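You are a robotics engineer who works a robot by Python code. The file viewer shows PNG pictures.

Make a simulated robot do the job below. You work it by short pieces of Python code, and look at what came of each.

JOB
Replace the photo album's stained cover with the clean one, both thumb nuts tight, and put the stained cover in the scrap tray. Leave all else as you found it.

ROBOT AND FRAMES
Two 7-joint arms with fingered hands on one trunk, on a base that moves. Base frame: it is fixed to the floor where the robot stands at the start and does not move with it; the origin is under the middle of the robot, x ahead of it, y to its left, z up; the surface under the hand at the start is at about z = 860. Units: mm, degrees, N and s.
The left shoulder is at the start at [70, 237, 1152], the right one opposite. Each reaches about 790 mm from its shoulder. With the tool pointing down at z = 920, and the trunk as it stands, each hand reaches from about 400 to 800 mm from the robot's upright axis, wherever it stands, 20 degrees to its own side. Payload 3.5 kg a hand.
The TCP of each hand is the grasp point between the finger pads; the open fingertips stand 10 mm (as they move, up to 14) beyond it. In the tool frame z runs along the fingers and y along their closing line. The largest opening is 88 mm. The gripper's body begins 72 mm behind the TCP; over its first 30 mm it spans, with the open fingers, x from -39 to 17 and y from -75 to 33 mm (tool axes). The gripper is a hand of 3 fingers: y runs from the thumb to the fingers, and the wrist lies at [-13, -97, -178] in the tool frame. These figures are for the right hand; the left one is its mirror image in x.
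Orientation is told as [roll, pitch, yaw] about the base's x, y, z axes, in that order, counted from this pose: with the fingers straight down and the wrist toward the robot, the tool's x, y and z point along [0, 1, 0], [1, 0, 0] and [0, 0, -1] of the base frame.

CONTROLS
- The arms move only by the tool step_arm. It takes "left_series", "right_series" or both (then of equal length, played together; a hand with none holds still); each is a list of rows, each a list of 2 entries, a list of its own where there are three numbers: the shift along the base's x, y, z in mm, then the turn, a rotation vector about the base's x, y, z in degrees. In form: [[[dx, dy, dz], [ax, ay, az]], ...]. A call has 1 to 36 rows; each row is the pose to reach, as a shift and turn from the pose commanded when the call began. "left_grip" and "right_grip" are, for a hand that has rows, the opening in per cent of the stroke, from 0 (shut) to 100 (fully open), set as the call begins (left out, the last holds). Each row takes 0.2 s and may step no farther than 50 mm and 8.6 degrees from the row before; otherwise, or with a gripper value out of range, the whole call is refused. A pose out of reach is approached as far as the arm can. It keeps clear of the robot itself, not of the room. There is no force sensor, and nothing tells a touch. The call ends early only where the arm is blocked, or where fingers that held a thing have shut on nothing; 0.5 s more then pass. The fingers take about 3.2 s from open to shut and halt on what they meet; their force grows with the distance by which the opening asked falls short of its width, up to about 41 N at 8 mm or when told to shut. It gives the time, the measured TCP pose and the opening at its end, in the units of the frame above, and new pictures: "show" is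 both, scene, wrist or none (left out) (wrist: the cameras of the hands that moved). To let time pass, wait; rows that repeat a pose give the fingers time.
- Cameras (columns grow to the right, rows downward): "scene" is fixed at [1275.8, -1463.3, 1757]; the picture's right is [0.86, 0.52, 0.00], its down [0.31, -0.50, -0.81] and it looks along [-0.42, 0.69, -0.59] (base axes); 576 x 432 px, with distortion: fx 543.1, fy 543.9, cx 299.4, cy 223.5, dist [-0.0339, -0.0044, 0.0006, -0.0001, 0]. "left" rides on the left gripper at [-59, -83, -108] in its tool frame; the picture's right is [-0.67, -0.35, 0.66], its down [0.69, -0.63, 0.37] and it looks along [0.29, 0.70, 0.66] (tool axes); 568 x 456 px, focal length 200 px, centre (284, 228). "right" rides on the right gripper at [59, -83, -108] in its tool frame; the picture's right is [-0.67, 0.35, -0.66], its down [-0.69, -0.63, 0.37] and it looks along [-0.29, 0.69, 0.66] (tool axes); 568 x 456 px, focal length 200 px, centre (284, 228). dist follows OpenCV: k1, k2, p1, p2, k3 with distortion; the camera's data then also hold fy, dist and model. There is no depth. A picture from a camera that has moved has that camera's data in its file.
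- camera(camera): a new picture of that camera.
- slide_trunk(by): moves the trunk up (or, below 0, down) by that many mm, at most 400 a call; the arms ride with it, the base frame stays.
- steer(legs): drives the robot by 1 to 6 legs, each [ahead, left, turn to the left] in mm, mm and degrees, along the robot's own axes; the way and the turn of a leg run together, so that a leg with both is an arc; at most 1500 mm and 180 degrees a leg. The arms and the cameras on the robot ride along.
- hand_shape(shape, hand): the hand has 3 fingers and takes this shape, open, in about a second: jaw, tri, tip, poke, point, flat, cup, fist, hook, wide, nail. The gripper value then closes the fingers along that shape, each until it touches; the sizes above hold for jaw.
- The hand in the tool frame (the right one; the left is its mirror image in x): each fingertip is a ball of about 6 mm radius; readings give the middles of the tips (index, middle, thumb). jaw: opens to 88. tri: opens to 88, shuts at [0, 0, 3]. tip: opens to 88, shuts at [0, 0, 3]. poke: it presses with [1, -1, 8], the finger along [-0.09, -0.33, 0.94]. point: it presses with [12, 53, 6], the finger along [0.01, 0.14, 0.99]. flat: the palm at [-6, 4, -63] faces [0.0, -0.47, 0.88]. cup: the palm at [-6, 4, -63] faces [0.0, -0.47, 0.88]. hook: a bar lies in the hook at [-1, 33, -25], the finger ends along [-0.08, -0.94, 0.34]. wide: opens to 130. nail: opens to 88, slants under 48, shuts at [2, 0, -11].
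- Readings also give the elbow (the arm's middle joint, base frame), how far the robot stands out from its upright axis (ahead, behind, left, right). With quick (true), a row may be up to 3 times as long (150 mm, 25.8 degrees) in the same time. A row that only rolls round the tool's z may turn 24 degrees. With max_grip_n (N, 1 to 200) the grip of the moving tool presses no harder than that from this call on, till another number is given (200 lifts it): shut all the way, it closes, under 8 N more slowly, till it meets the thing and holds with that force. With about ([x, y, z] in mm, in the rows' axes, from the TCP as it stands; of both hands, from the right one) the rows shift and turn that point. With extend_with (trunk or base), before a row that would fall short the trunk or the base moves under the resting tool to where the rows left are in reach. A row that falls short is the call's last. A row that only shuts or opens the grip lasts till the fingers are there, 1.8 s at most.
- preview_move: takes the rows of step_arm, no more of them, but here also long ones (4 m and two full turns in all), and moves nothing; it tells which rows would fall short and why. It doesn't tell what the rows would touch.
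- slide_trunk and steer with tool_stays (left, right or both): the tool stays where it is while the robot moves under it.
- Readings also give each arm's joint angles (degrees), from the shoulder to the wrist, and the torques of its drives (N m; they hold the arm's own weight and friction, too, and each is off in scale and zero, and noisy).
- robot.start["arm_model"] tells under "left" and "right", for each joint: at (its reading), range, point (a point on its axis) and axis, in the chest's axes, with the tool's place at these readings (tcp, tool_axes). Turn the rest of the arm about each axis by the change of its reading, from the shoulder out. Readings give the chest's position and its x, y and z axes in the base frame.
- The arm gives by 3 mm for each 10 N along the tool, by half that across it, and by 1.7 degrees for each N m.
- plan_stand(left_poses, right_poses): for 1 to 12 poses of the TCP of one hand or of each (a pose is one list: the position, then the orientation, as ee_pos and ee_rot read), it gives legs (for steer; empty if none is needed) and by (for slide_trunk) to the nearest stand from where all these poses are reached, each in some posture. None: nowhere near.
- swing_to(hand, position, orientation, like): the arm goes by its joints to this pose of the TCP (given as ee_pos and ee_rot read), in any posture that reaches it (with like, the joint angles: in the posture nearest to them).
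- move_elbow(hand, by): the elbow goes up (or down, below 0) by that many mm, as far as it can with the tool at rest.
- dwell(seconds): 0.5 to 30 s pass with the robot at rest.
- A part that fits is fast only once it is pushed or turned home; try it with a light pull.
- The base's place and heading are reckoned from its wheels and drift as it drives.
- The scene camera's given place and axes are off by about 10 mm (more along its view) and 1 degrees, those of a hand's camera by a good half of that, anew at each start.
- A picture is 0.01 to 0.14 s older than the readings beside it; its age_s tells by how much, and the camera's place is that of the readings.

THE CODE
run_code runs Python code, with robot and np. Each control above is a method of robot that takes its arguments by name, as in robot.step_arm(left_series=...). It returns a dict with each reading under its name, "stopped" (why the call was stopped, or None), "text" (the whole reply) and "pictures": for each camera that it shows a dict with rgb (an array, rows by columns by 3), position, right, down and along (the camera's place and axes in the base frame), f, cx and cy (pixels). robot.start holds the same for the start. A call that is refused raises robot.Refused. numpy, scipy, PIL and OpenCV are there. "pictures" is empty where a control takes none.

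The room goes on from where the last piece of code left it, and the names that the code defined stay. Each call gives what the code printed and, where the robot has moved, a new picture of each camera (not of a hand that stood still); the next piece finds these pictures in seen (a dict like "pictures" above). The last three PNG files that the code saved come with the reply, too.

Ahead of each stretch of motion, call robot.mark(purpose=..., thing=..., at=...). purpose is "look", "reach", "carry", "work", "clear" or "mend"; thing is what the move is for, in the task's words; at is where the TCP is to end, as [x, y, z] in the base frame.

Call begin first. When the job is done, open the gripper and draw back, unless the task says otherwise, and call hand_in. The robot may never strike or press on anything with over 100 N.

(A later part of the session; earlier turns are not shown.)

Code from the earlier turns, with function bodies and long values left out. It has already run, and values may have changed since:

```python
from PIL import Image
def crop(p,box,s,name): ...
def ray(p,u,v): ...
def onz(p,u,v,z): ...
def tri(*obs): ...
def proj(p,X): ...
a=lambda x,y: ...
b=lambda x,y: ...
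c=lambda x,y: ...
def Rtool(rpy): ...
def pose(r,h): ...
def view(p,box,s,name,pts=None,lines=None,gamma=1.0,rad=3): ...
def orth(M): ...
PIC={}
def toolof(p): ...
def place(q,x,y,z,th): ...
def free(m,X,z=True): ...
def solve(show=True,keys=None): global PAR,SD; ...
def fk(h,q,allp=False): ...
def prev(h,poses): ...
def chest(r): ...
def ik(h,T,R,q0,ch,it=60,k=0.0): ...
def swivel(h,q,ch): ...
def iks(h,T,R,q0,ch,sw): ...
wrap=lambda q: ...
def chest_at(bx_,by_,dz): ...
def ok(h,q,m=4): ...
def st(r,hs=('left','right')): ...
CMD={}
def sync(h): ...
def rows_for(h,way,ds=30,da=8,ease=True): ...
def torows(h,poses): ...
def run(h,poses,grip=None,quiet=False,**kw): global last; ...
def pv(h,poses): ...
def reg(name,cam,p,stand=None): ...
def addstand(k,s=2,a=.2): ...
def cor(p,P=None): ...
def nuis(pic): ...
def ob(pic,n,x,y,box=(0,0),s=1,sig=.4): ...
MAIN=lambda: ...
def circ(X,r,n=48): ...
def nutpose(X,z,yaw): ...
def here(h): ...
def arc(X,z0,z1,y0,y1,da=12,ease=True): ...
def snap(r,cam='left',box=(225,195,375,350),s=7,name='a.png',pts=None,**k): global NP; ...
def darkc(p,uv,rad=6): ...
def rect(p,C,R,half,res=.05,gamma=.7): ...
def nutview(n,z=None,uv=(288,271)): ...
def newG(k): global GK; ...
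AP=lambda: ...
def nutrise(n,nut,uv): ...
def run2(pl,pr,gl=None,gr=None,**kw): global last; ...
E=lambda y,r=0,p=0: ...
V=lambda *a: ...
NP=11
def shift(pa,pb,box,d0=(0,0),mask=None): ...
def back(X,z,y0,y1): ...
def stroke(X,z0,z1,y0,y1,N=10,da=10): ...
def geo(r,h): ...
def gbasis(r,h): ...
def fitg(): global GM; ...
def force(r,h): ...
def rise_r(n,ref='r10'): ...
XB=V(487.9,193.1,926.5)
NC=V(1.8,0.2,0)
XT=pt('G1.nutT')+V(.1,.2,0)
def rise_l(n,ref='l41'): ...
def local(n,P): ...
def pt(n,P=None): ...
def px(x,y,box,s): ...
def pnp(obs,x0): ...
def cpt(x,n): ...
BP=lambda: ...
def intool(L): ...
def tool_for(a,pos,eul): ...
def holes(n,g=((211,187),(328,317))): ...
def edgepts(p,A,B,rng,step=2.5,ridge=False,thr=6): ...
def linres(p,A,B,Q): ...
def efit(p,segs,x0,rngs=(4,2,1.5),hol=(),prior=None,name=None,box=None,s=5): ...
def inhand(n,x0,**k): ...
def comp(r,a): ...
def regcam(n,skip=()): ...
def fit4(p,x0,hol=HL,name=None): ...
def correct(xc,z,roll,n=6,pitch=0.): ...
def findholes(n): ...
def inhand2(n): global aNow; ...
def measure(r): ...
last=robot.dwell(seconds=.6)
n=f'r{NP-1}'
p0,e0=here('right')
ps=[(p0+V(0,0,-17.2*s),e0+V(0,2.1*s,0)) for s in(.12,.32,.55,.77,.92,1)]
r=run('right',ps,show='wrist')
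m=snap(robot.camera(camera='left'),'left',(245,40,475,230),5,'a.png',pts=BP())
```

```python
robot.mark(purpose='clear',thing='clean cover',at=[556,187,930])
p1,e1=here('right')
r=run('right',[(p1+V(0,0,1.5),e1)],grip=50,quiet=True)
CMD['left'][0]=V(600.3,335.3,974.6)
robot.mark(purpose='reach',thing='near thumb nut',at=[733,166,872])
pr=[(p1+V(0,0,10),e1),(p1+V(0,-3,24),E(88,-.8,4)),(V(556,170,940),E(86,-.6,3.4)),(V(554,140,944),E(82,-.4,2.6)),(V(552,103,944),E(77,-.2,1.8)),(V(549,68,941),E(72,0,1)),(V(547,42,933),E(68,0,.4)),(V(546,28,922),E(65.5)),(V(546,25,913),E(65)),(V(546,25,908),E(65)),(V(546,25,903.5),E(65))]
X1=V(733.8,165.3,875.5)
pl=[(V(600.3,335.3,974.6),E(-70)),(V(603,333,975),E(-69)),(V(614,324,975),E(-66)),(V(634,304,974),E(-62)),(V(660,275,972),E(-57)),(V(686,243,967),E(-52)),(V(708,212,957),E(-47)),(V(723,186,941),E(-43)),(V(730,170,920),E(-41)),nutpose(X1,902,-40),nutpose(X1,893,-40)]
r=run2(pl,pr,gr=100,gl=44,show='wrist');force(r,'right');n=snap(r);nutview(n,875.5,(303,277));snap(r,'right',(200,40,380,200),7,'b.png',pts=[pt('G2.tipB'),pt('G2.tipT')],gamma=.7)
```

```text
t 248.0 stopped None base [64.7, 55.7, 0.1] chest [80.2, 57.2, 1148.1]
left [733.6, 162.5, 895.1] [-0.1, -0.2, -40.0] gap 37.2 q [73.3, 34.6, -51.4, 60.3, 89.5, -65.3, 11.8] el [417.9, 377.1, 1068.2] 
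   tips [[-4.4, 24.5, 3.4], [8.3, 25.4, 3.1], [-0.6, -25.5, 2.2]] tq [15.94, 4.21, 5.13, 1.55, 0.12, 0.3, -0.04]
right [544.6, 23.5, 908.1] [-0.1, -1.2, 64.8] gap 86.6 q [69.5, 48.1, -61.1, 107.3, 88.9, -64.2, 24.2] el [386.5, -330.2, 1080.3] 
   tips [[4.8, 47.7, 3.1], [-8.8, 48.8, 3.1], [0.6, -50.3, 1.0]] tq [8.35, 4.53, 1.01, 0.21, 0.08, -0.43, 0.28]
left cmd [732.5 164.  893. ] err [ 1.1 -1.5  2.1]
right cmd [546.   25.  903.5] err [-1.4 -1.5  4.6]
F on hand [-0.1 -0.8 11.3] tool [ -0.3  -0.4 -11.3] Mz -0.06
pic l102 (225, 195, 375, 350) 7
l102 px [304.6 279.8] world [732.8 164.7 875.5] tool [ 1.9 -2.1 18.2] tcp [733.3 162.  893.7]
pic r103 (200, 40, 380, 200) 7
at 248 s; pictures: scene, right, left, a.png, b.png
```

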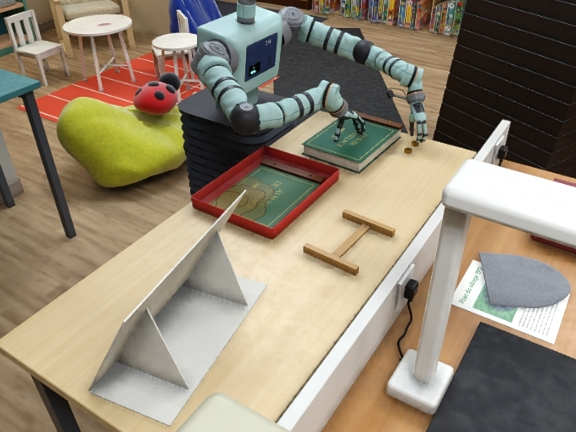

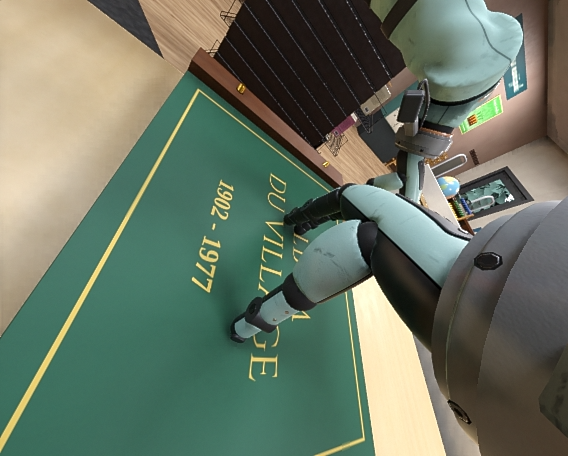

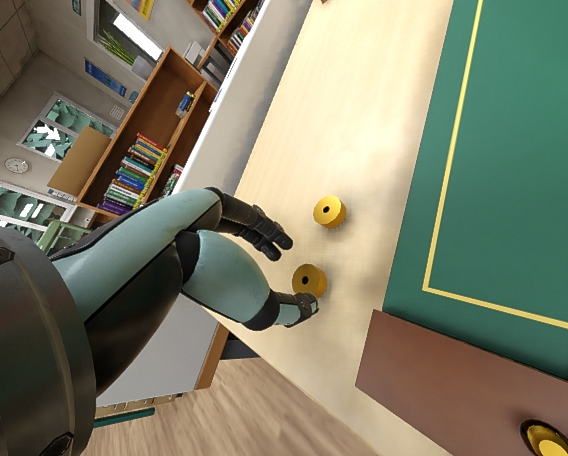

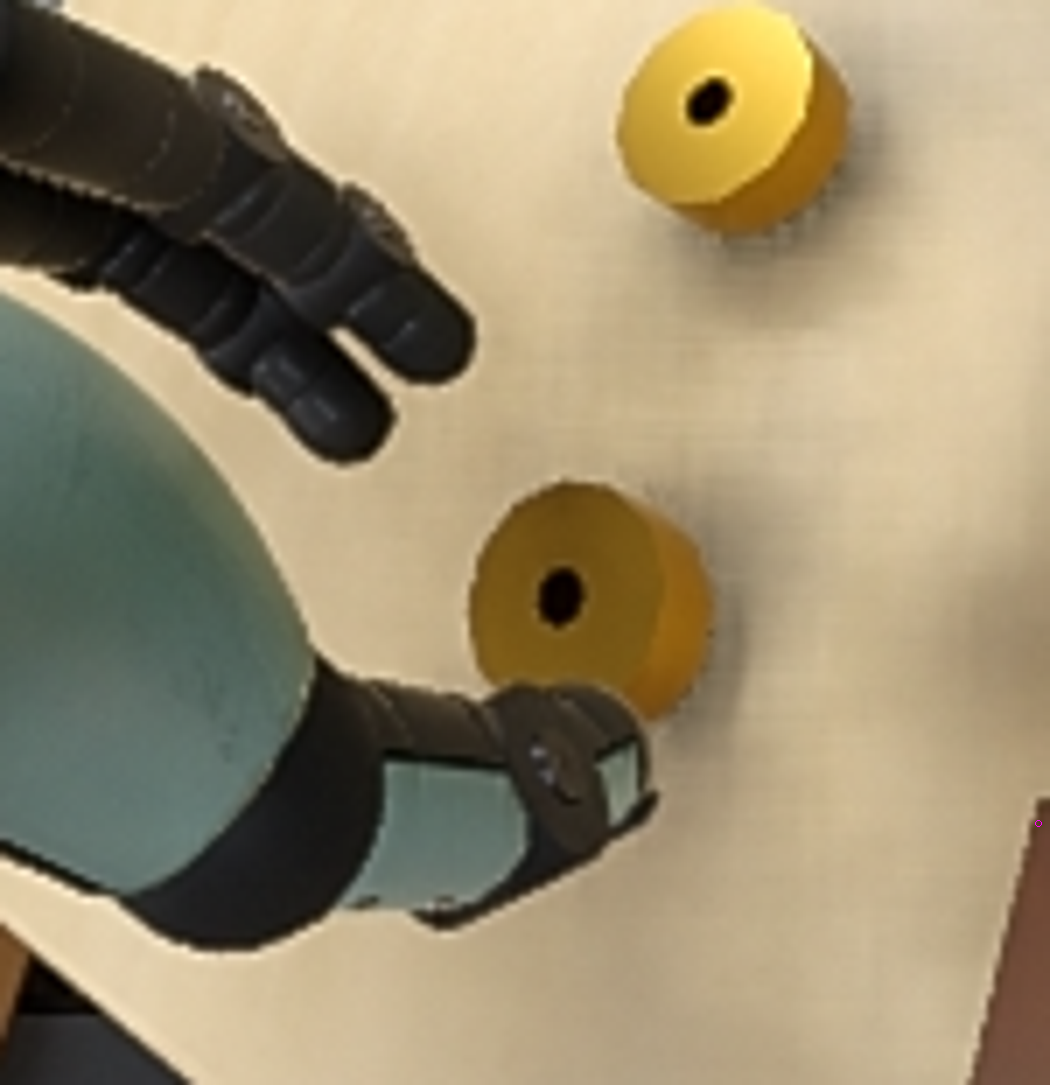

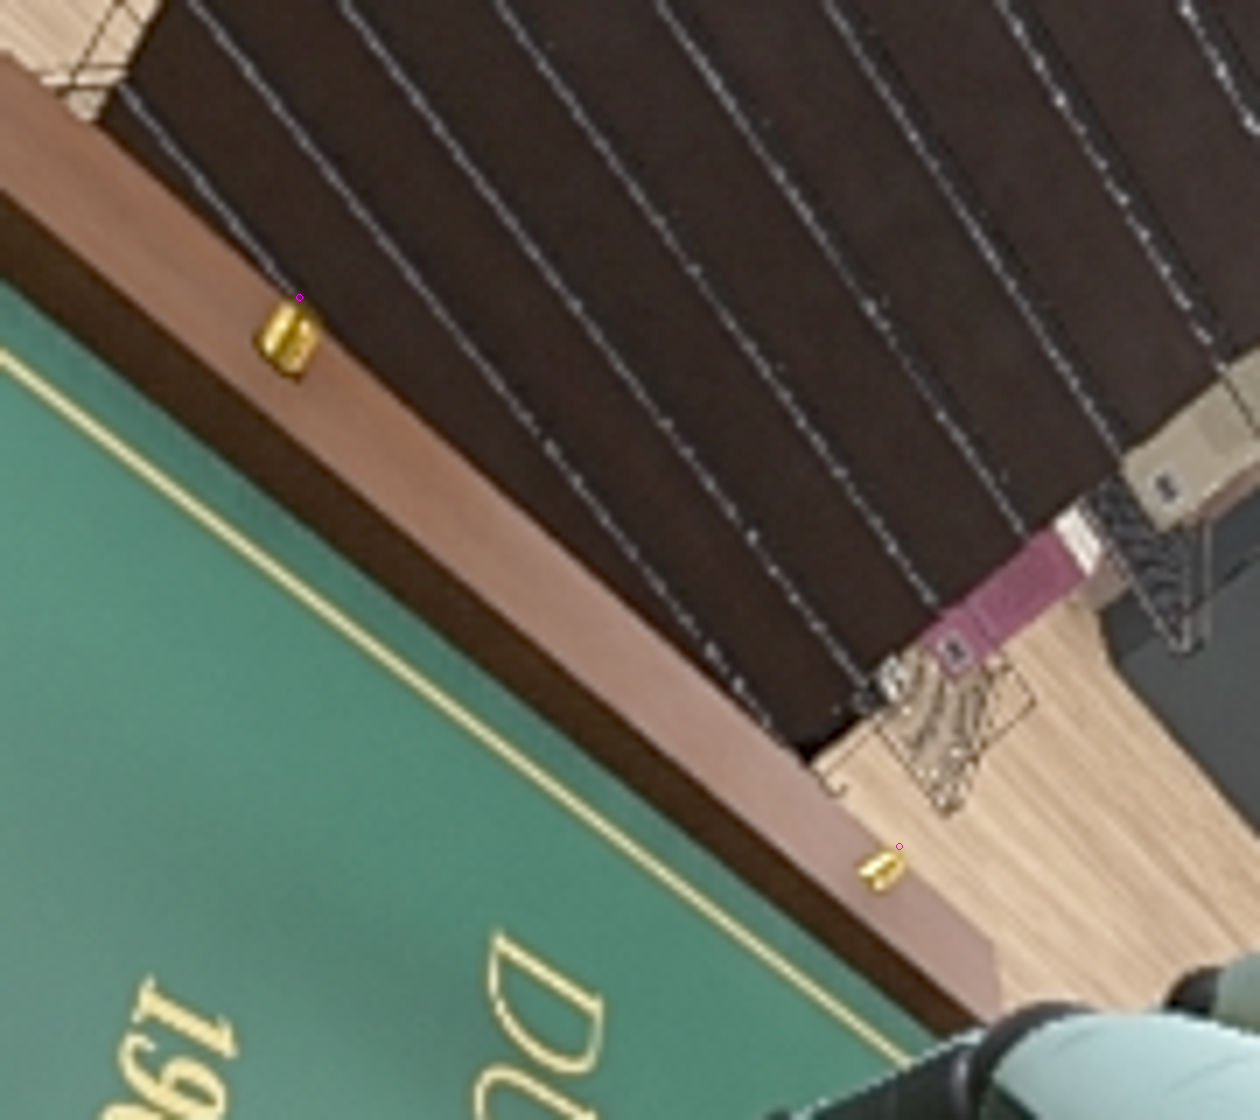

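```python
X1=X1+V(-.45,1.8,0)
r=run('left',[nutpose(X1,z,-40) for z in(884,875,871.2)],grip=38,show='wrist');force(r,'left');n=snap(r,name='b.png');nutview(n,875.5,(287,271))
robot.mark(purpose='carry',thing='near thumb nut',at=[488,192,928])
r=run('left',[here('left')]*3,grip=16,max_grip_n=9,show='wrist');force(r,'left');n=snap(r);nutview(n,875.5,(287,271));
```

```text
t 248.8 stopped None base [64.7, 55.8, 0.1] chest [80.2, 57.1, 1148.1]
left [732.6, 164.6, 872.4] [-0.1, -0.2, -40.0] gap 33.0 q [71.3, 33.6, -51.5, 59.0, 88.0, -62.8, 9.7] el [408.9, 375.5, 1061.7] 
   tips [[-5.3, 22.4, 3.8], [9.0, 22.6, 3.0], [0.5, -23.2, 1.3]] tq [16.04, 4.16, 4.84, 1.81, 0.11, 0.42, -0.03]
   cmd [732.  165.8 871.2] err [ 0.6 -1.2  1.2]
F on hand [-1.2  0.7  1.2] tool [-0.2 -1.3 -1.2] Mz 0.09
pic l104 (225, 195, 375, 350) 7
l104 px [285.2 270.1] world [734.5 164.9 875.5] tool [ 1.5  0.7 -3.6] tcp [733.  164.1 871.9]
t 250.2 stopped None base [64.7, 55.8, 0.1] chest [80.3, 57.0, 1148.1]
left [732.8, 164.6, 872.5] [0.0, -0.2, -40.0] gap 20.2 q [71.3, 33.6, -51.5, 59.0, 88.0, -62.8, 9.7] el [408.9, 375.5, 1061.7] 
   tips [[-5.3, 15.0, 3.8], [10.3, 16.2, 2.8], [-0.5, -17.7, 2.4]] tq [15.75, 4.69, 5.07, 2.07, 0.08, 0.37, 0.0]
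   cmd [732.  165.8 871.2] err [ 0.8 -1.2  1.3]
F on hand [-0.6  0.2  0.6] tool [-0.2 -0.6 -0.6] Mz 0.05
pic l105 (225, 195, 375, 350) 7
l105 px [285.1 272.2] world [734.5 166.3 875.5] tool [ 2.4 -0.5 -3.3] tcp [733.3 164.2 872.2]
at 250 s; pictures: scene, left, b.png, a.png
```

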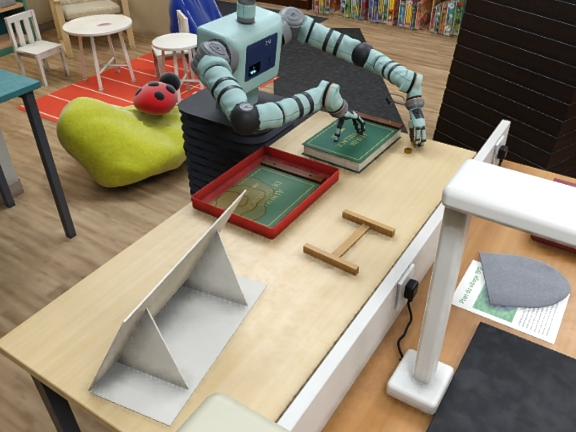

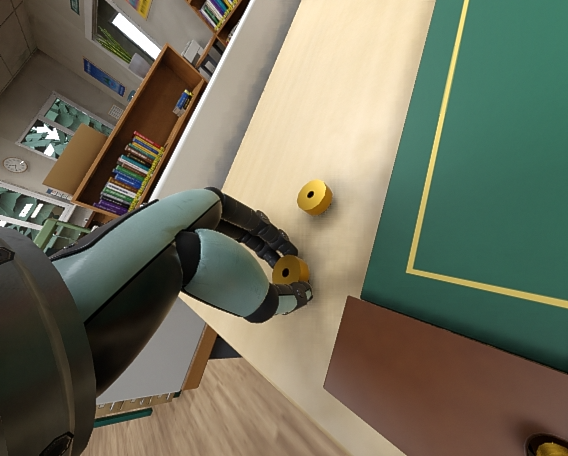

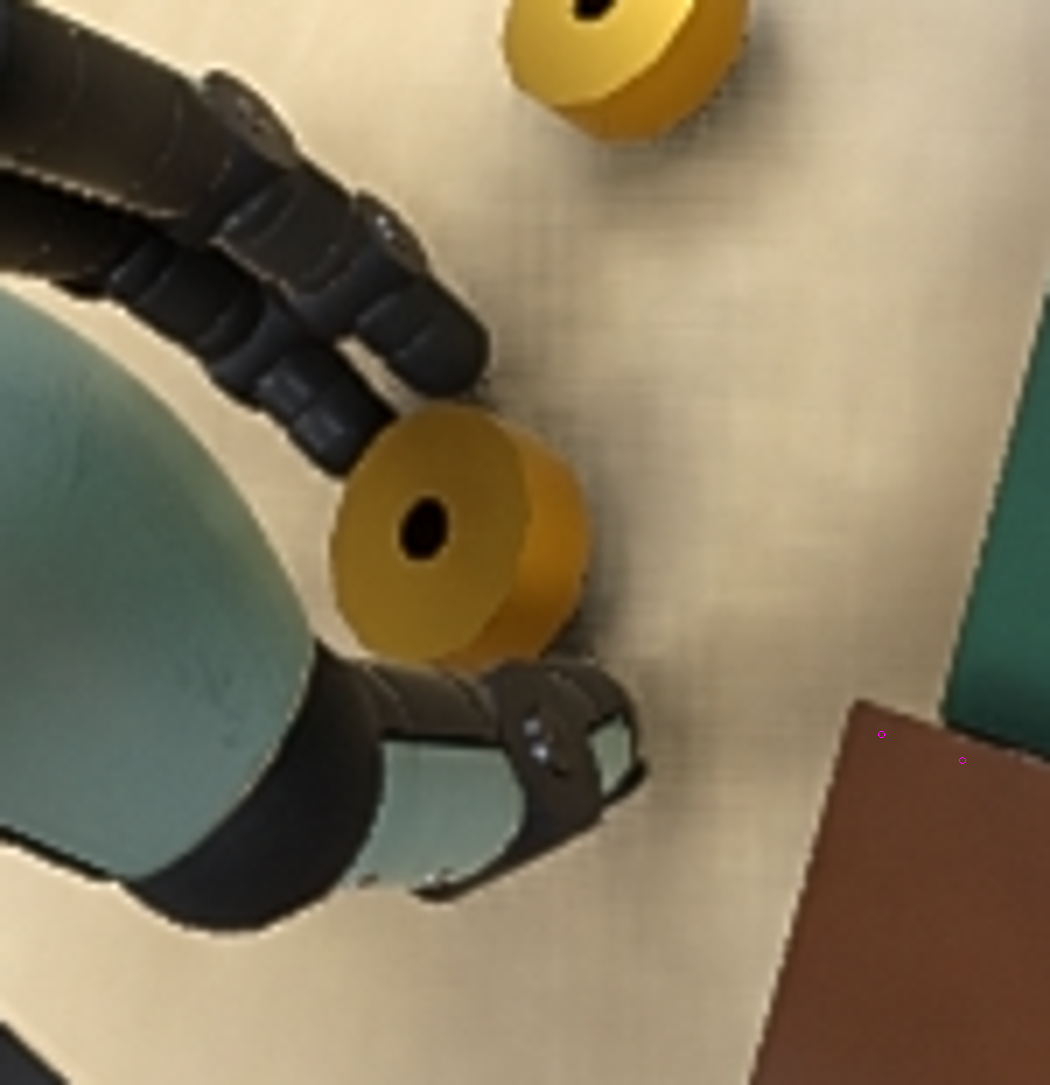

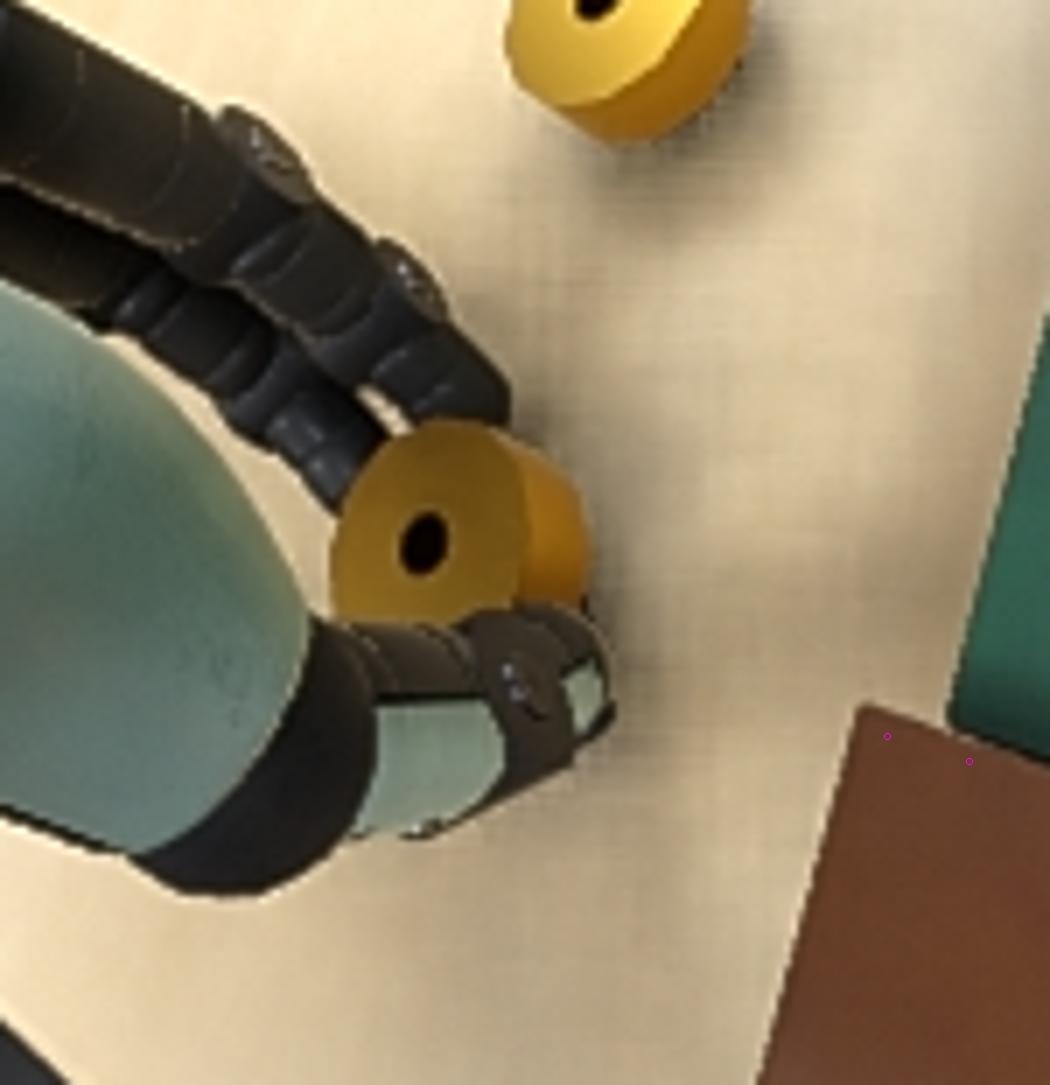

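```python
p0,e0=here('left')
ps=[(p0+V(0,0,6),e0),(p0+V(0,0,22),e0),(V(729,167,920),E(-38)),(V(716,170,947),E(-33)),(V(690,175,964),E(-26)),(V(652,180,970),E(-18)),(V(610,185,971),E(-10)),(V(568,189,970),E(-2)),(V(532,191,966),E(6)),(V(506,192,959),E(13)),(V(492,192,951),E(17)),nutpose(XB,946,18)]
print(pv('left',ps))
r=run('left',ps,show='wrist');force(r,'left');n=snap(r,box=(255,235,345,315),s=13,gamma=.8)
m=snap(robot.camera(camera='right'),'right',(215,35,295,110),13,'b.png',pts=[pt('G2.tipB')],gamma=.6)
```

```text
every row is in reach
t 253.1 stopped None base [64.7, 55.8, 0.1] chest [78.5, 57.8, 1148.8]
left [488.3, 190.2, 947.6] [-0.4, 0.1, 17.8] gap 20.3 q [84.0, 56.9, -74.9, 134.9, 94.0, -123.5, 155.4] el [390.7, 459.4, 1152.5] 
   tips [[-4.2, 13.5, 3.0], [10.3, 16.2, 2.8], [-0.5, -17.7, 2.4]] tq [11.33, 2.98, 5.22, -0.01, -0.3, -0.27, 0.01]
   cmd [488.3 191.3 946. ] err [ 0.  -1.1  1.6]
F on hand [ 0.3 -0.1 -0.6] tool [-0.2  0.3  0.6] Mz 0.04
pic l106 (255, 235, 345, 315) 13
pic r107 (215, 35, 295, 110) 13
at 253 s; pictures: scene, right, left, a.png, b.png
```

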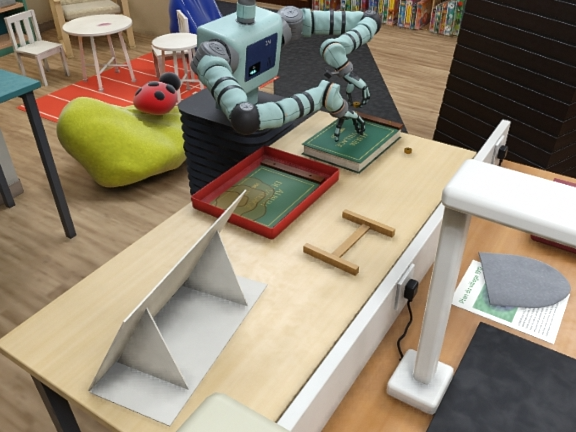

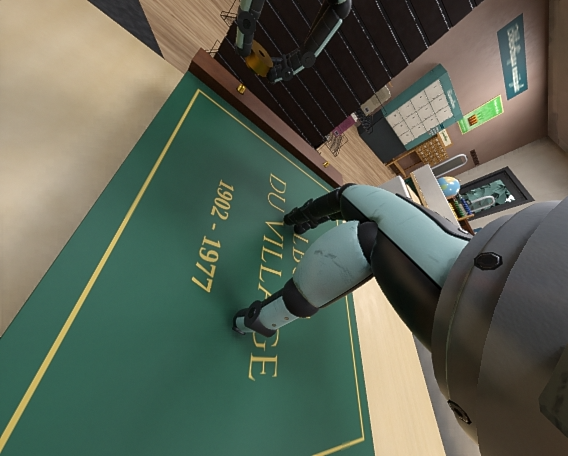

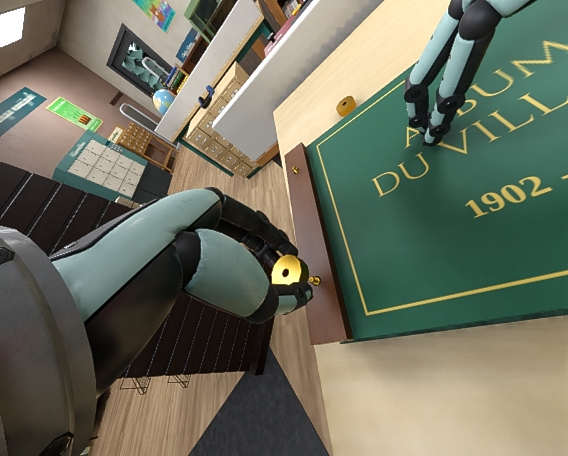

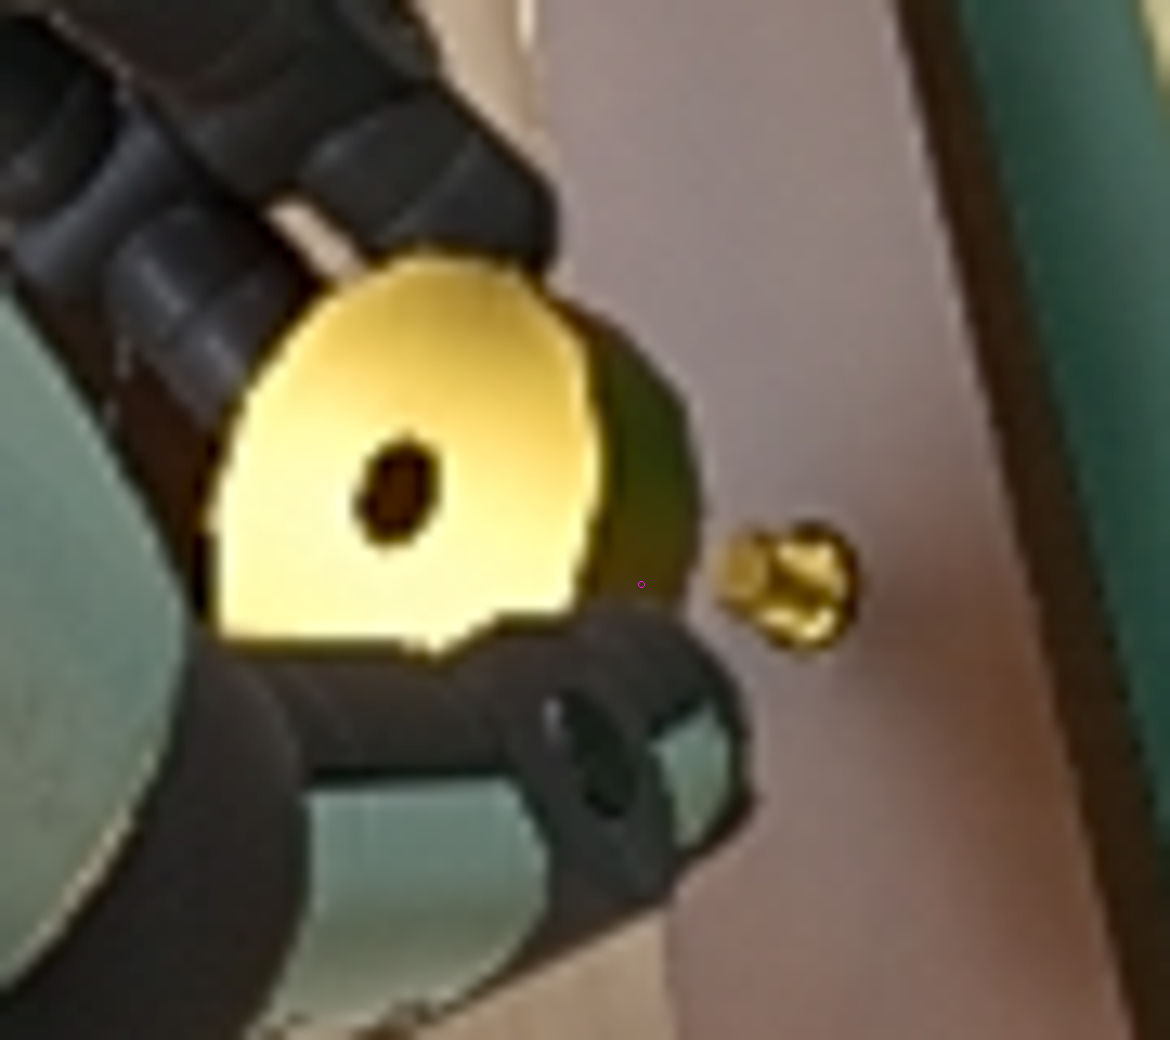

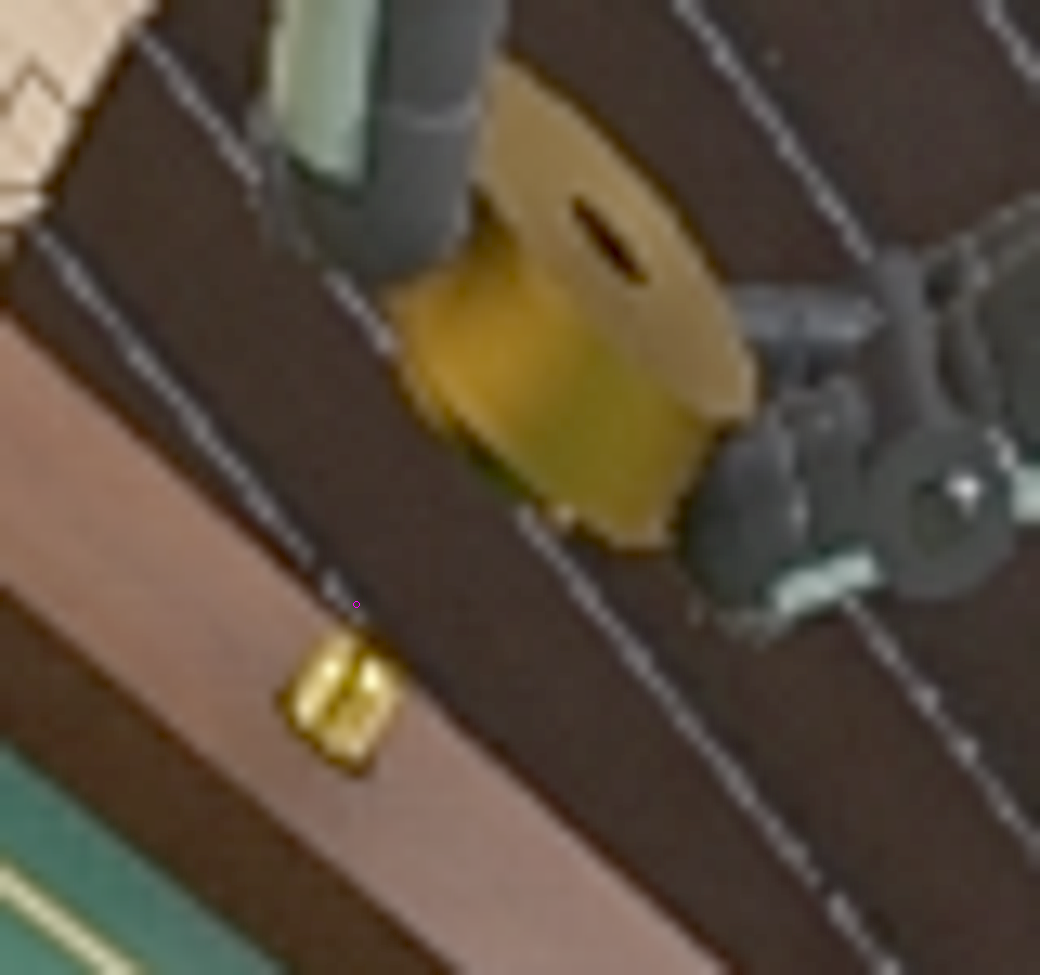

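```python
print(CMD, XB, XT, X1, NC)
print(pt('G2.tipB'),pt('G2.tipT'),pt('G2.nutB'),pt('N.n2'))
```

```text
{'left': [array([488.3, 191.3, 946. ]), array([[-0.3,  1. ,  0. ],
       [ 1. ,  0.3,  0. ],
       [ 0. ,  0. , -1. ]])], 'right': [array([546. ,  25. , 903.5]), array([[-0.9,  0.4,  0. ],
       [ 0.4,  0.9,  0. ],
       [ 0. ,  0. , -1. ]])]} [487.9 193.1 926.5] [623.7 187.1 926.5] [733.3 167.1 875.5] [1.8 0.2 0. ]
[488.1 193.7 919. ] [623.7 186.9 919. ] [488.1 193.7 926.4] [732.8 106.3 875.6]
at 253 s; pictures: none, as the robot has not moved
```

```python
pl=cor(PIC['l106']); pr=cor(PIC['r107'])
def tri(obs):
    A=np.zeros((3,3));b=np.zeros(3)
    for p,uv in obs:
        o,d=ray(p,*uv); d=d/np.linalg.norm(d); M=np.eye(3)-np.outer(d,d); A+=M; b+=M@o
    X=np.linalg.solve(A,b); return X,[ (proj(p,X)[0]-uv).round(2) for p,uv in obs]
print('nut',tri([(pl,(285.1,272.4)),(pr,(261.3,53))]))
print('tip',tri([(pl,(311.7,278.3)),(pr,(243,85))]))
print('base',tri([(pl,(316.3,279.8)),(pr,(239.5,90.5))]))
print('l onz tip',onz(pl,311.7,278.3,919),'hole',onz(pl,316.3,279.8,911.9),'nut',onz(pl,285.1,272.4,950.9))
print('r onz tip',onz(pr,243,85,919),'hole',onz(pr,239.5,90.5,911.9),'nut',onz(pr,261.3,53,950.9))
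print(pl['position'],pr['position'], toolof(PIC['l106'])[0])
view(pl,(250,235,350,315),10,'a.png',pts=[pt('G2.tipB')])
view(pr,(210,30,300,110),10,'b.png',pts=[pt('G2.tipB')])
```

```text
nut (array([488.9, 193.7, 949.3]), [array([-0.2, -0.5]), array([-0.4, -0.1])])
tip (array([490.3, 191.7, 917.5]), [array([-0.1, -0.1]), array([-0.1, -0. ])])
base (array([490.3, 191.4, 911. ]), [array([-0.1, -0.1]), array([-0.1, -0. ])])
l onz tip [489.6 190.8 919. ] hole [489.9 190.9 911.9] nut [487.6 192.3 950.9]
r onz tip [490.  188.6 919. ] hole [490.2 189.7 911.9] nut [488.5 189.1 950.9]
[ 432.8  111.3 1056.1] [ 456.4  -30.6 1019.8] [489.1 190.4 947.2]
at 253 s; pictures: a.png, b.png
```

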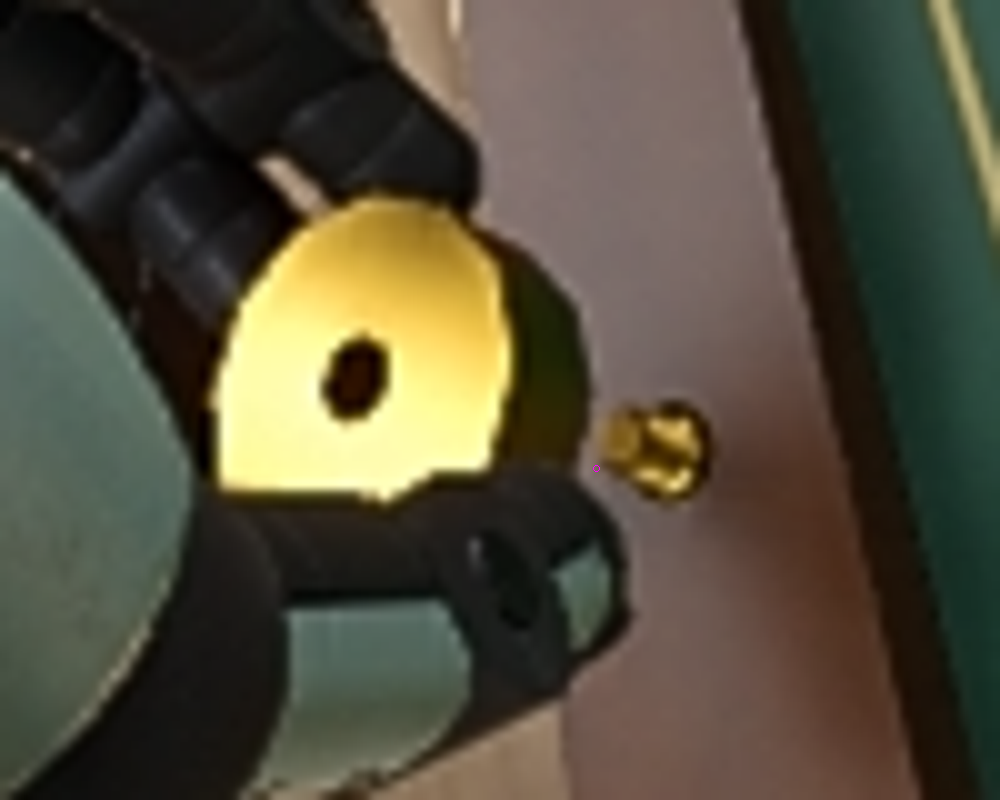

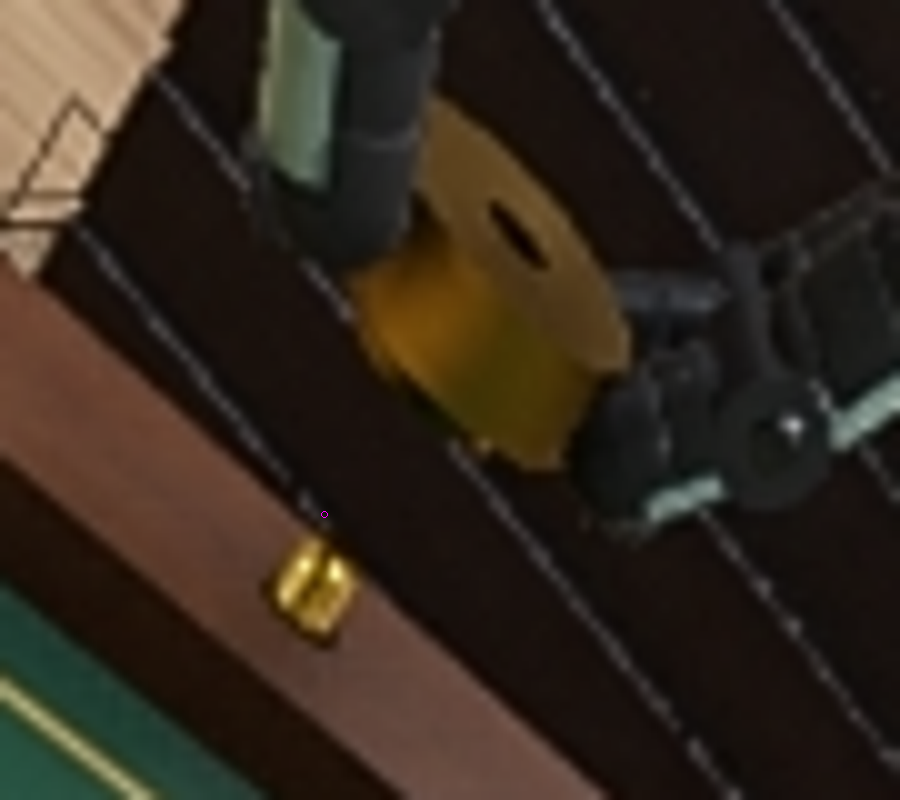

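```python
XB2=V(489.6,191.2,926.5)
robot.mark(purpose='carry',thing='near thumb nut',at=list(nutpose(XB2,926,18)[0]))
r=run('left',[nutpose(XB2,939,18),nutpose(XB2,933,18),nutpose(XB2,931,18)],show='wrist')
force(r,'left')
nl=snap(r,'left',(250,235,350,315),10,'a.png',pts=[V(0,0,0)])
nr=snap(robot.camera(camera='right'),'right',(210,30,300,110),10,'b.png',pts=[V(490.3,191.5,917.5),V(490.3,191.5,934.3)])
```

```text
t 254.5 stopped None base [64.7, 55.8, 0.1] chest [78.7, 58.1, 1148.8]
left [490.4, 188.4, 932.9] [-0.2, 0.1, 17.7] gap 20.3 q [82.0, 55.6, -76.0, 133.8, 90.7, -122.9, 155.0] el [391.2, 456.5, 1141.8] 
   tips [[-4.2, 13.5, 3.0], [10.3, 16.2, 2.8], [-0.5, -17.7, 2.4]] tq [10.91, 2.93, 5.27, 0.25, -0.37, -0.25, 0.0]
   cmd [490.  189.4 931. ] err [ 0.4 -1.   1.9]
F on hand [-0.3  0.1  0.1] tool [ 0.2 -0.2 -0.1] Mz 0.06
pic l108 (250, 235, 350, 315) 10
pic r109 (210, 30, 300, 110) 10
at 255 s; pictures: scene, left, a.png, b.png
```

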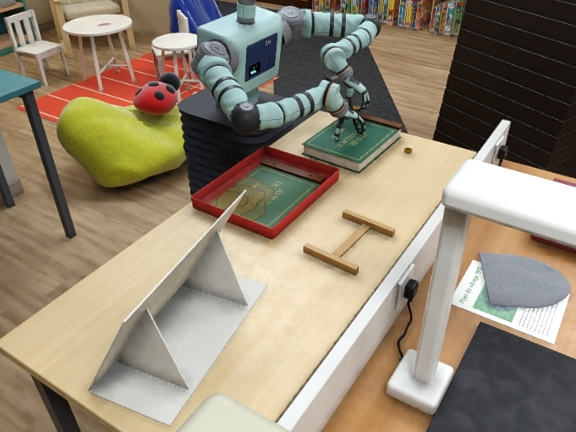

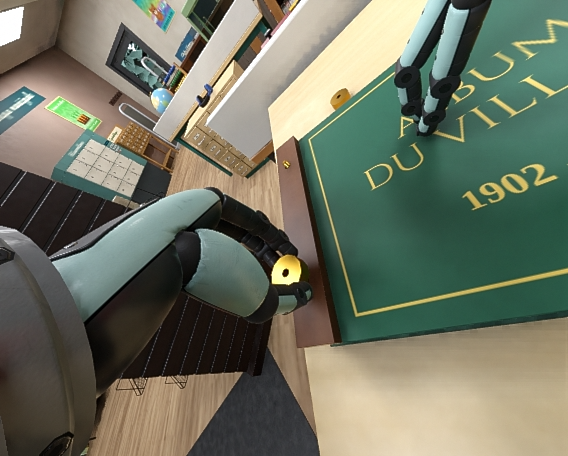

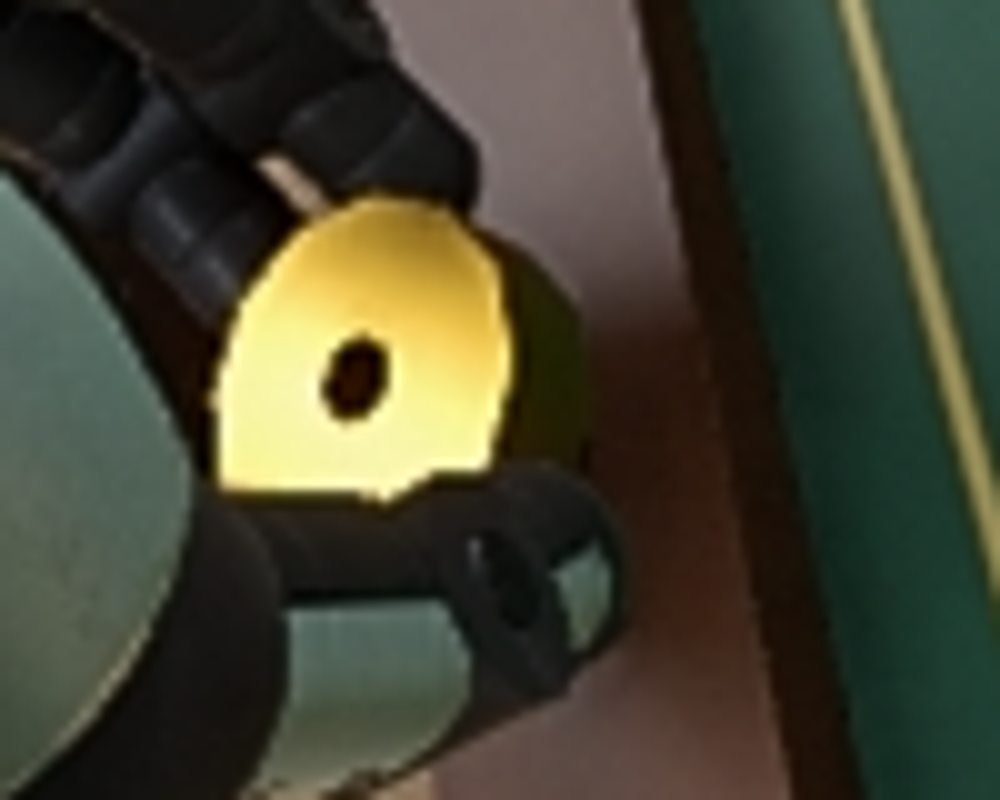

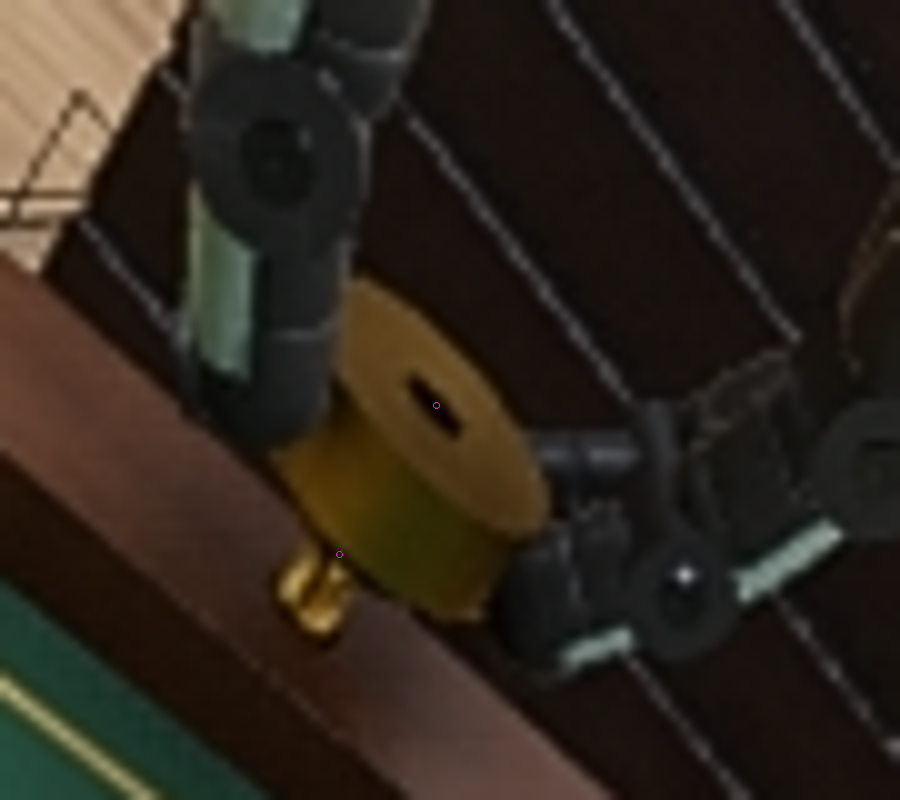

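```python
r=run('left',[nutpose(XB2,z,18) for z in (929,927,925.5,924.5)],show='wrist')
force(r,'left')
nl=snap(r,'left',(250,235,350,315),10,'a.png',pts=[V(0,0,0)])
nutview(nl,r['left_ee_pos'][2]+3.3)
nr=snap(robot.camera(camera='right'),'right',(210,30,300,110),10,'b.png',pts=[V(490.3,191.5,z) for z in (934.3,928.8,924.8)])
```

```text
t 257.8 stopped None base [64.7, 55.8, 0.1] chest [80.0, 57.3, 1148.0]
left [490.2, 189.0, 926.5] [-0.2, 0.1, 17.7] gap 19.8 q [81.2, 55.2, -76.4, 133.6, 89.5, -122.7, 155.0] el [391.0, 458.0, 1139.8] 
   tips [[-4.2, 13.5, 3.0], [9.3, 15.7, 3.3], [0.6, -16.2, 1.9]] tq [10.55, 2.5, 4.77, 0.63, 0.1, 0.26, -0.01]
   cmd [490.  189.4 924.5] err [ 0.2 -0.4  2. ]
F on hand [1.3 1.5 2.1] tool [ 1.   1.7 -2.1] Mz 0.06
pic l110 (250, 235, 350, 315) 10
l110 px [284.2 272.6] world [488.2 191.  929.8] tool [ 2.8 -0.7 -4. ] tcp [489.7 188.5 925.8]
pic r111 (210, 30, 300, 110) 10
at 258 s; pictures: scene, left, a.png, b.png
```

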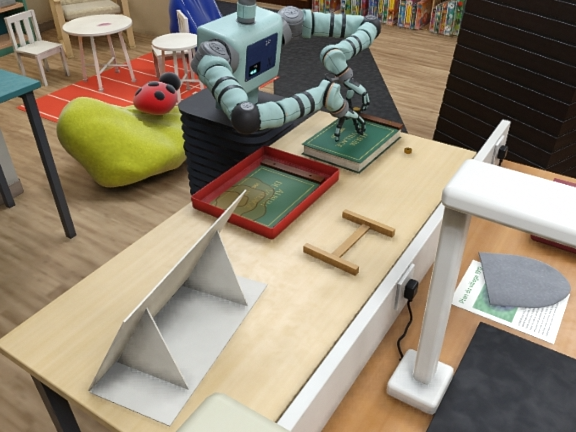

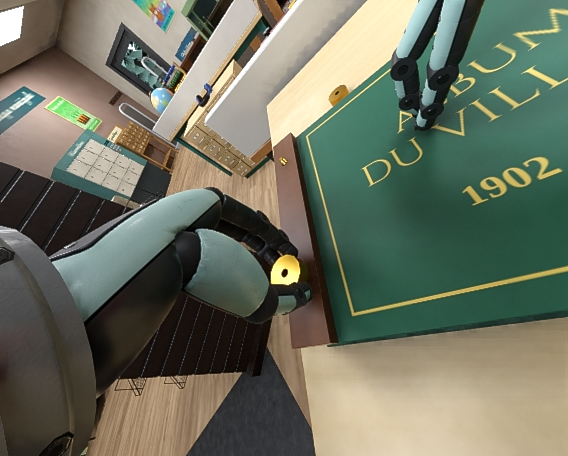

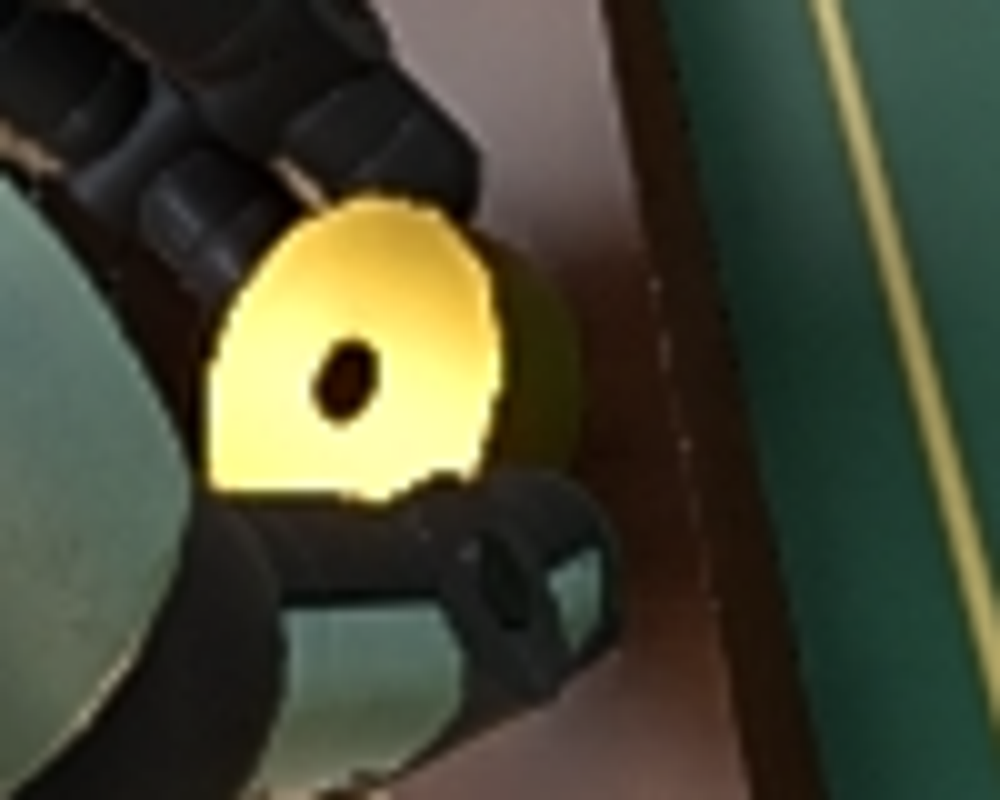

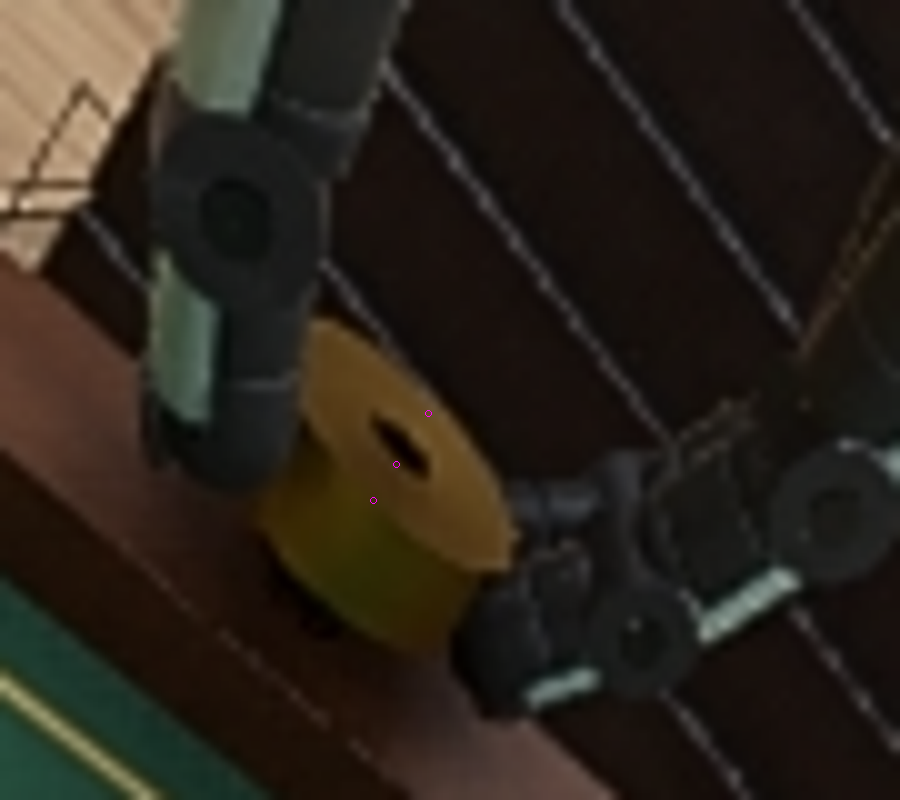

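```python
PR0=cor(PIC['r107'])
def disc_r(n,uv,rad=4):
    g=PIC[n]['rgb'].astype(float)[...,0]; u,v=uv
    for it in range(5):
        U,W=np.meshgrid(np.arange(int(u)-7,int(u)+9),np.arange(int(v)-7,int(v)+9))
        a=((U-u)*.62+(W-v)*.78); b=(-(U-u)*.78+(W-v)*.62); m=(a/(rad*1.45))**2+(b/(rad*.8))**2<=1
        G=g[W,U]; lo=np.percentile(G[m],3); hi=np.percentile(G[m],80); w=np.clip((hi*.9+lo*.1-G)/(.8*(hi-lo)),0,1)*m
        u,v=(w*U).sum()/w.sum(),(w*W).sum()/w.sum()
    return np.array([u,v])
def hB(n,uv=(249.5,74.3),X=(490.3,191.5),rad=4):
    c=disc_r(n,uv,rad); s=np.array(shift(PIC['r107'],PIC[n],(185,75,235,125)))[:2]
    a,b=proj(PR0,[[X[0],X[1],925],[X[0],X[1],930]]); d=(b-a)/5; e=c-s-a
    z=925+e@d/(d@d); lat=(e[0]*-d[1]+e[1]*d[0])/(d@d)
    print(n,'disc',c.round(2),'shift',s.round(2),'z %.2f lat %.2f'%(z,lat)); return z
hB('r107',(261.3,53)); hB('r109',(253,70.3)); hB('r111')
view(cor(PIC['r111']),(220,55,280,105),14,'b.png',gamma=.55)
```

```text
r107 disc [261.2  53.8] shift [ 0. -0.] z 951.74 lat -1.37
r109 disc [253.   70.6] shift [ 0.2 -0.1] z 934.12 lat 0.48
r111 disc [249.4  74.7] shift [-0.3 -0.7] z 928.86 lat 0.56
at 258 s; pictures: b.png
```

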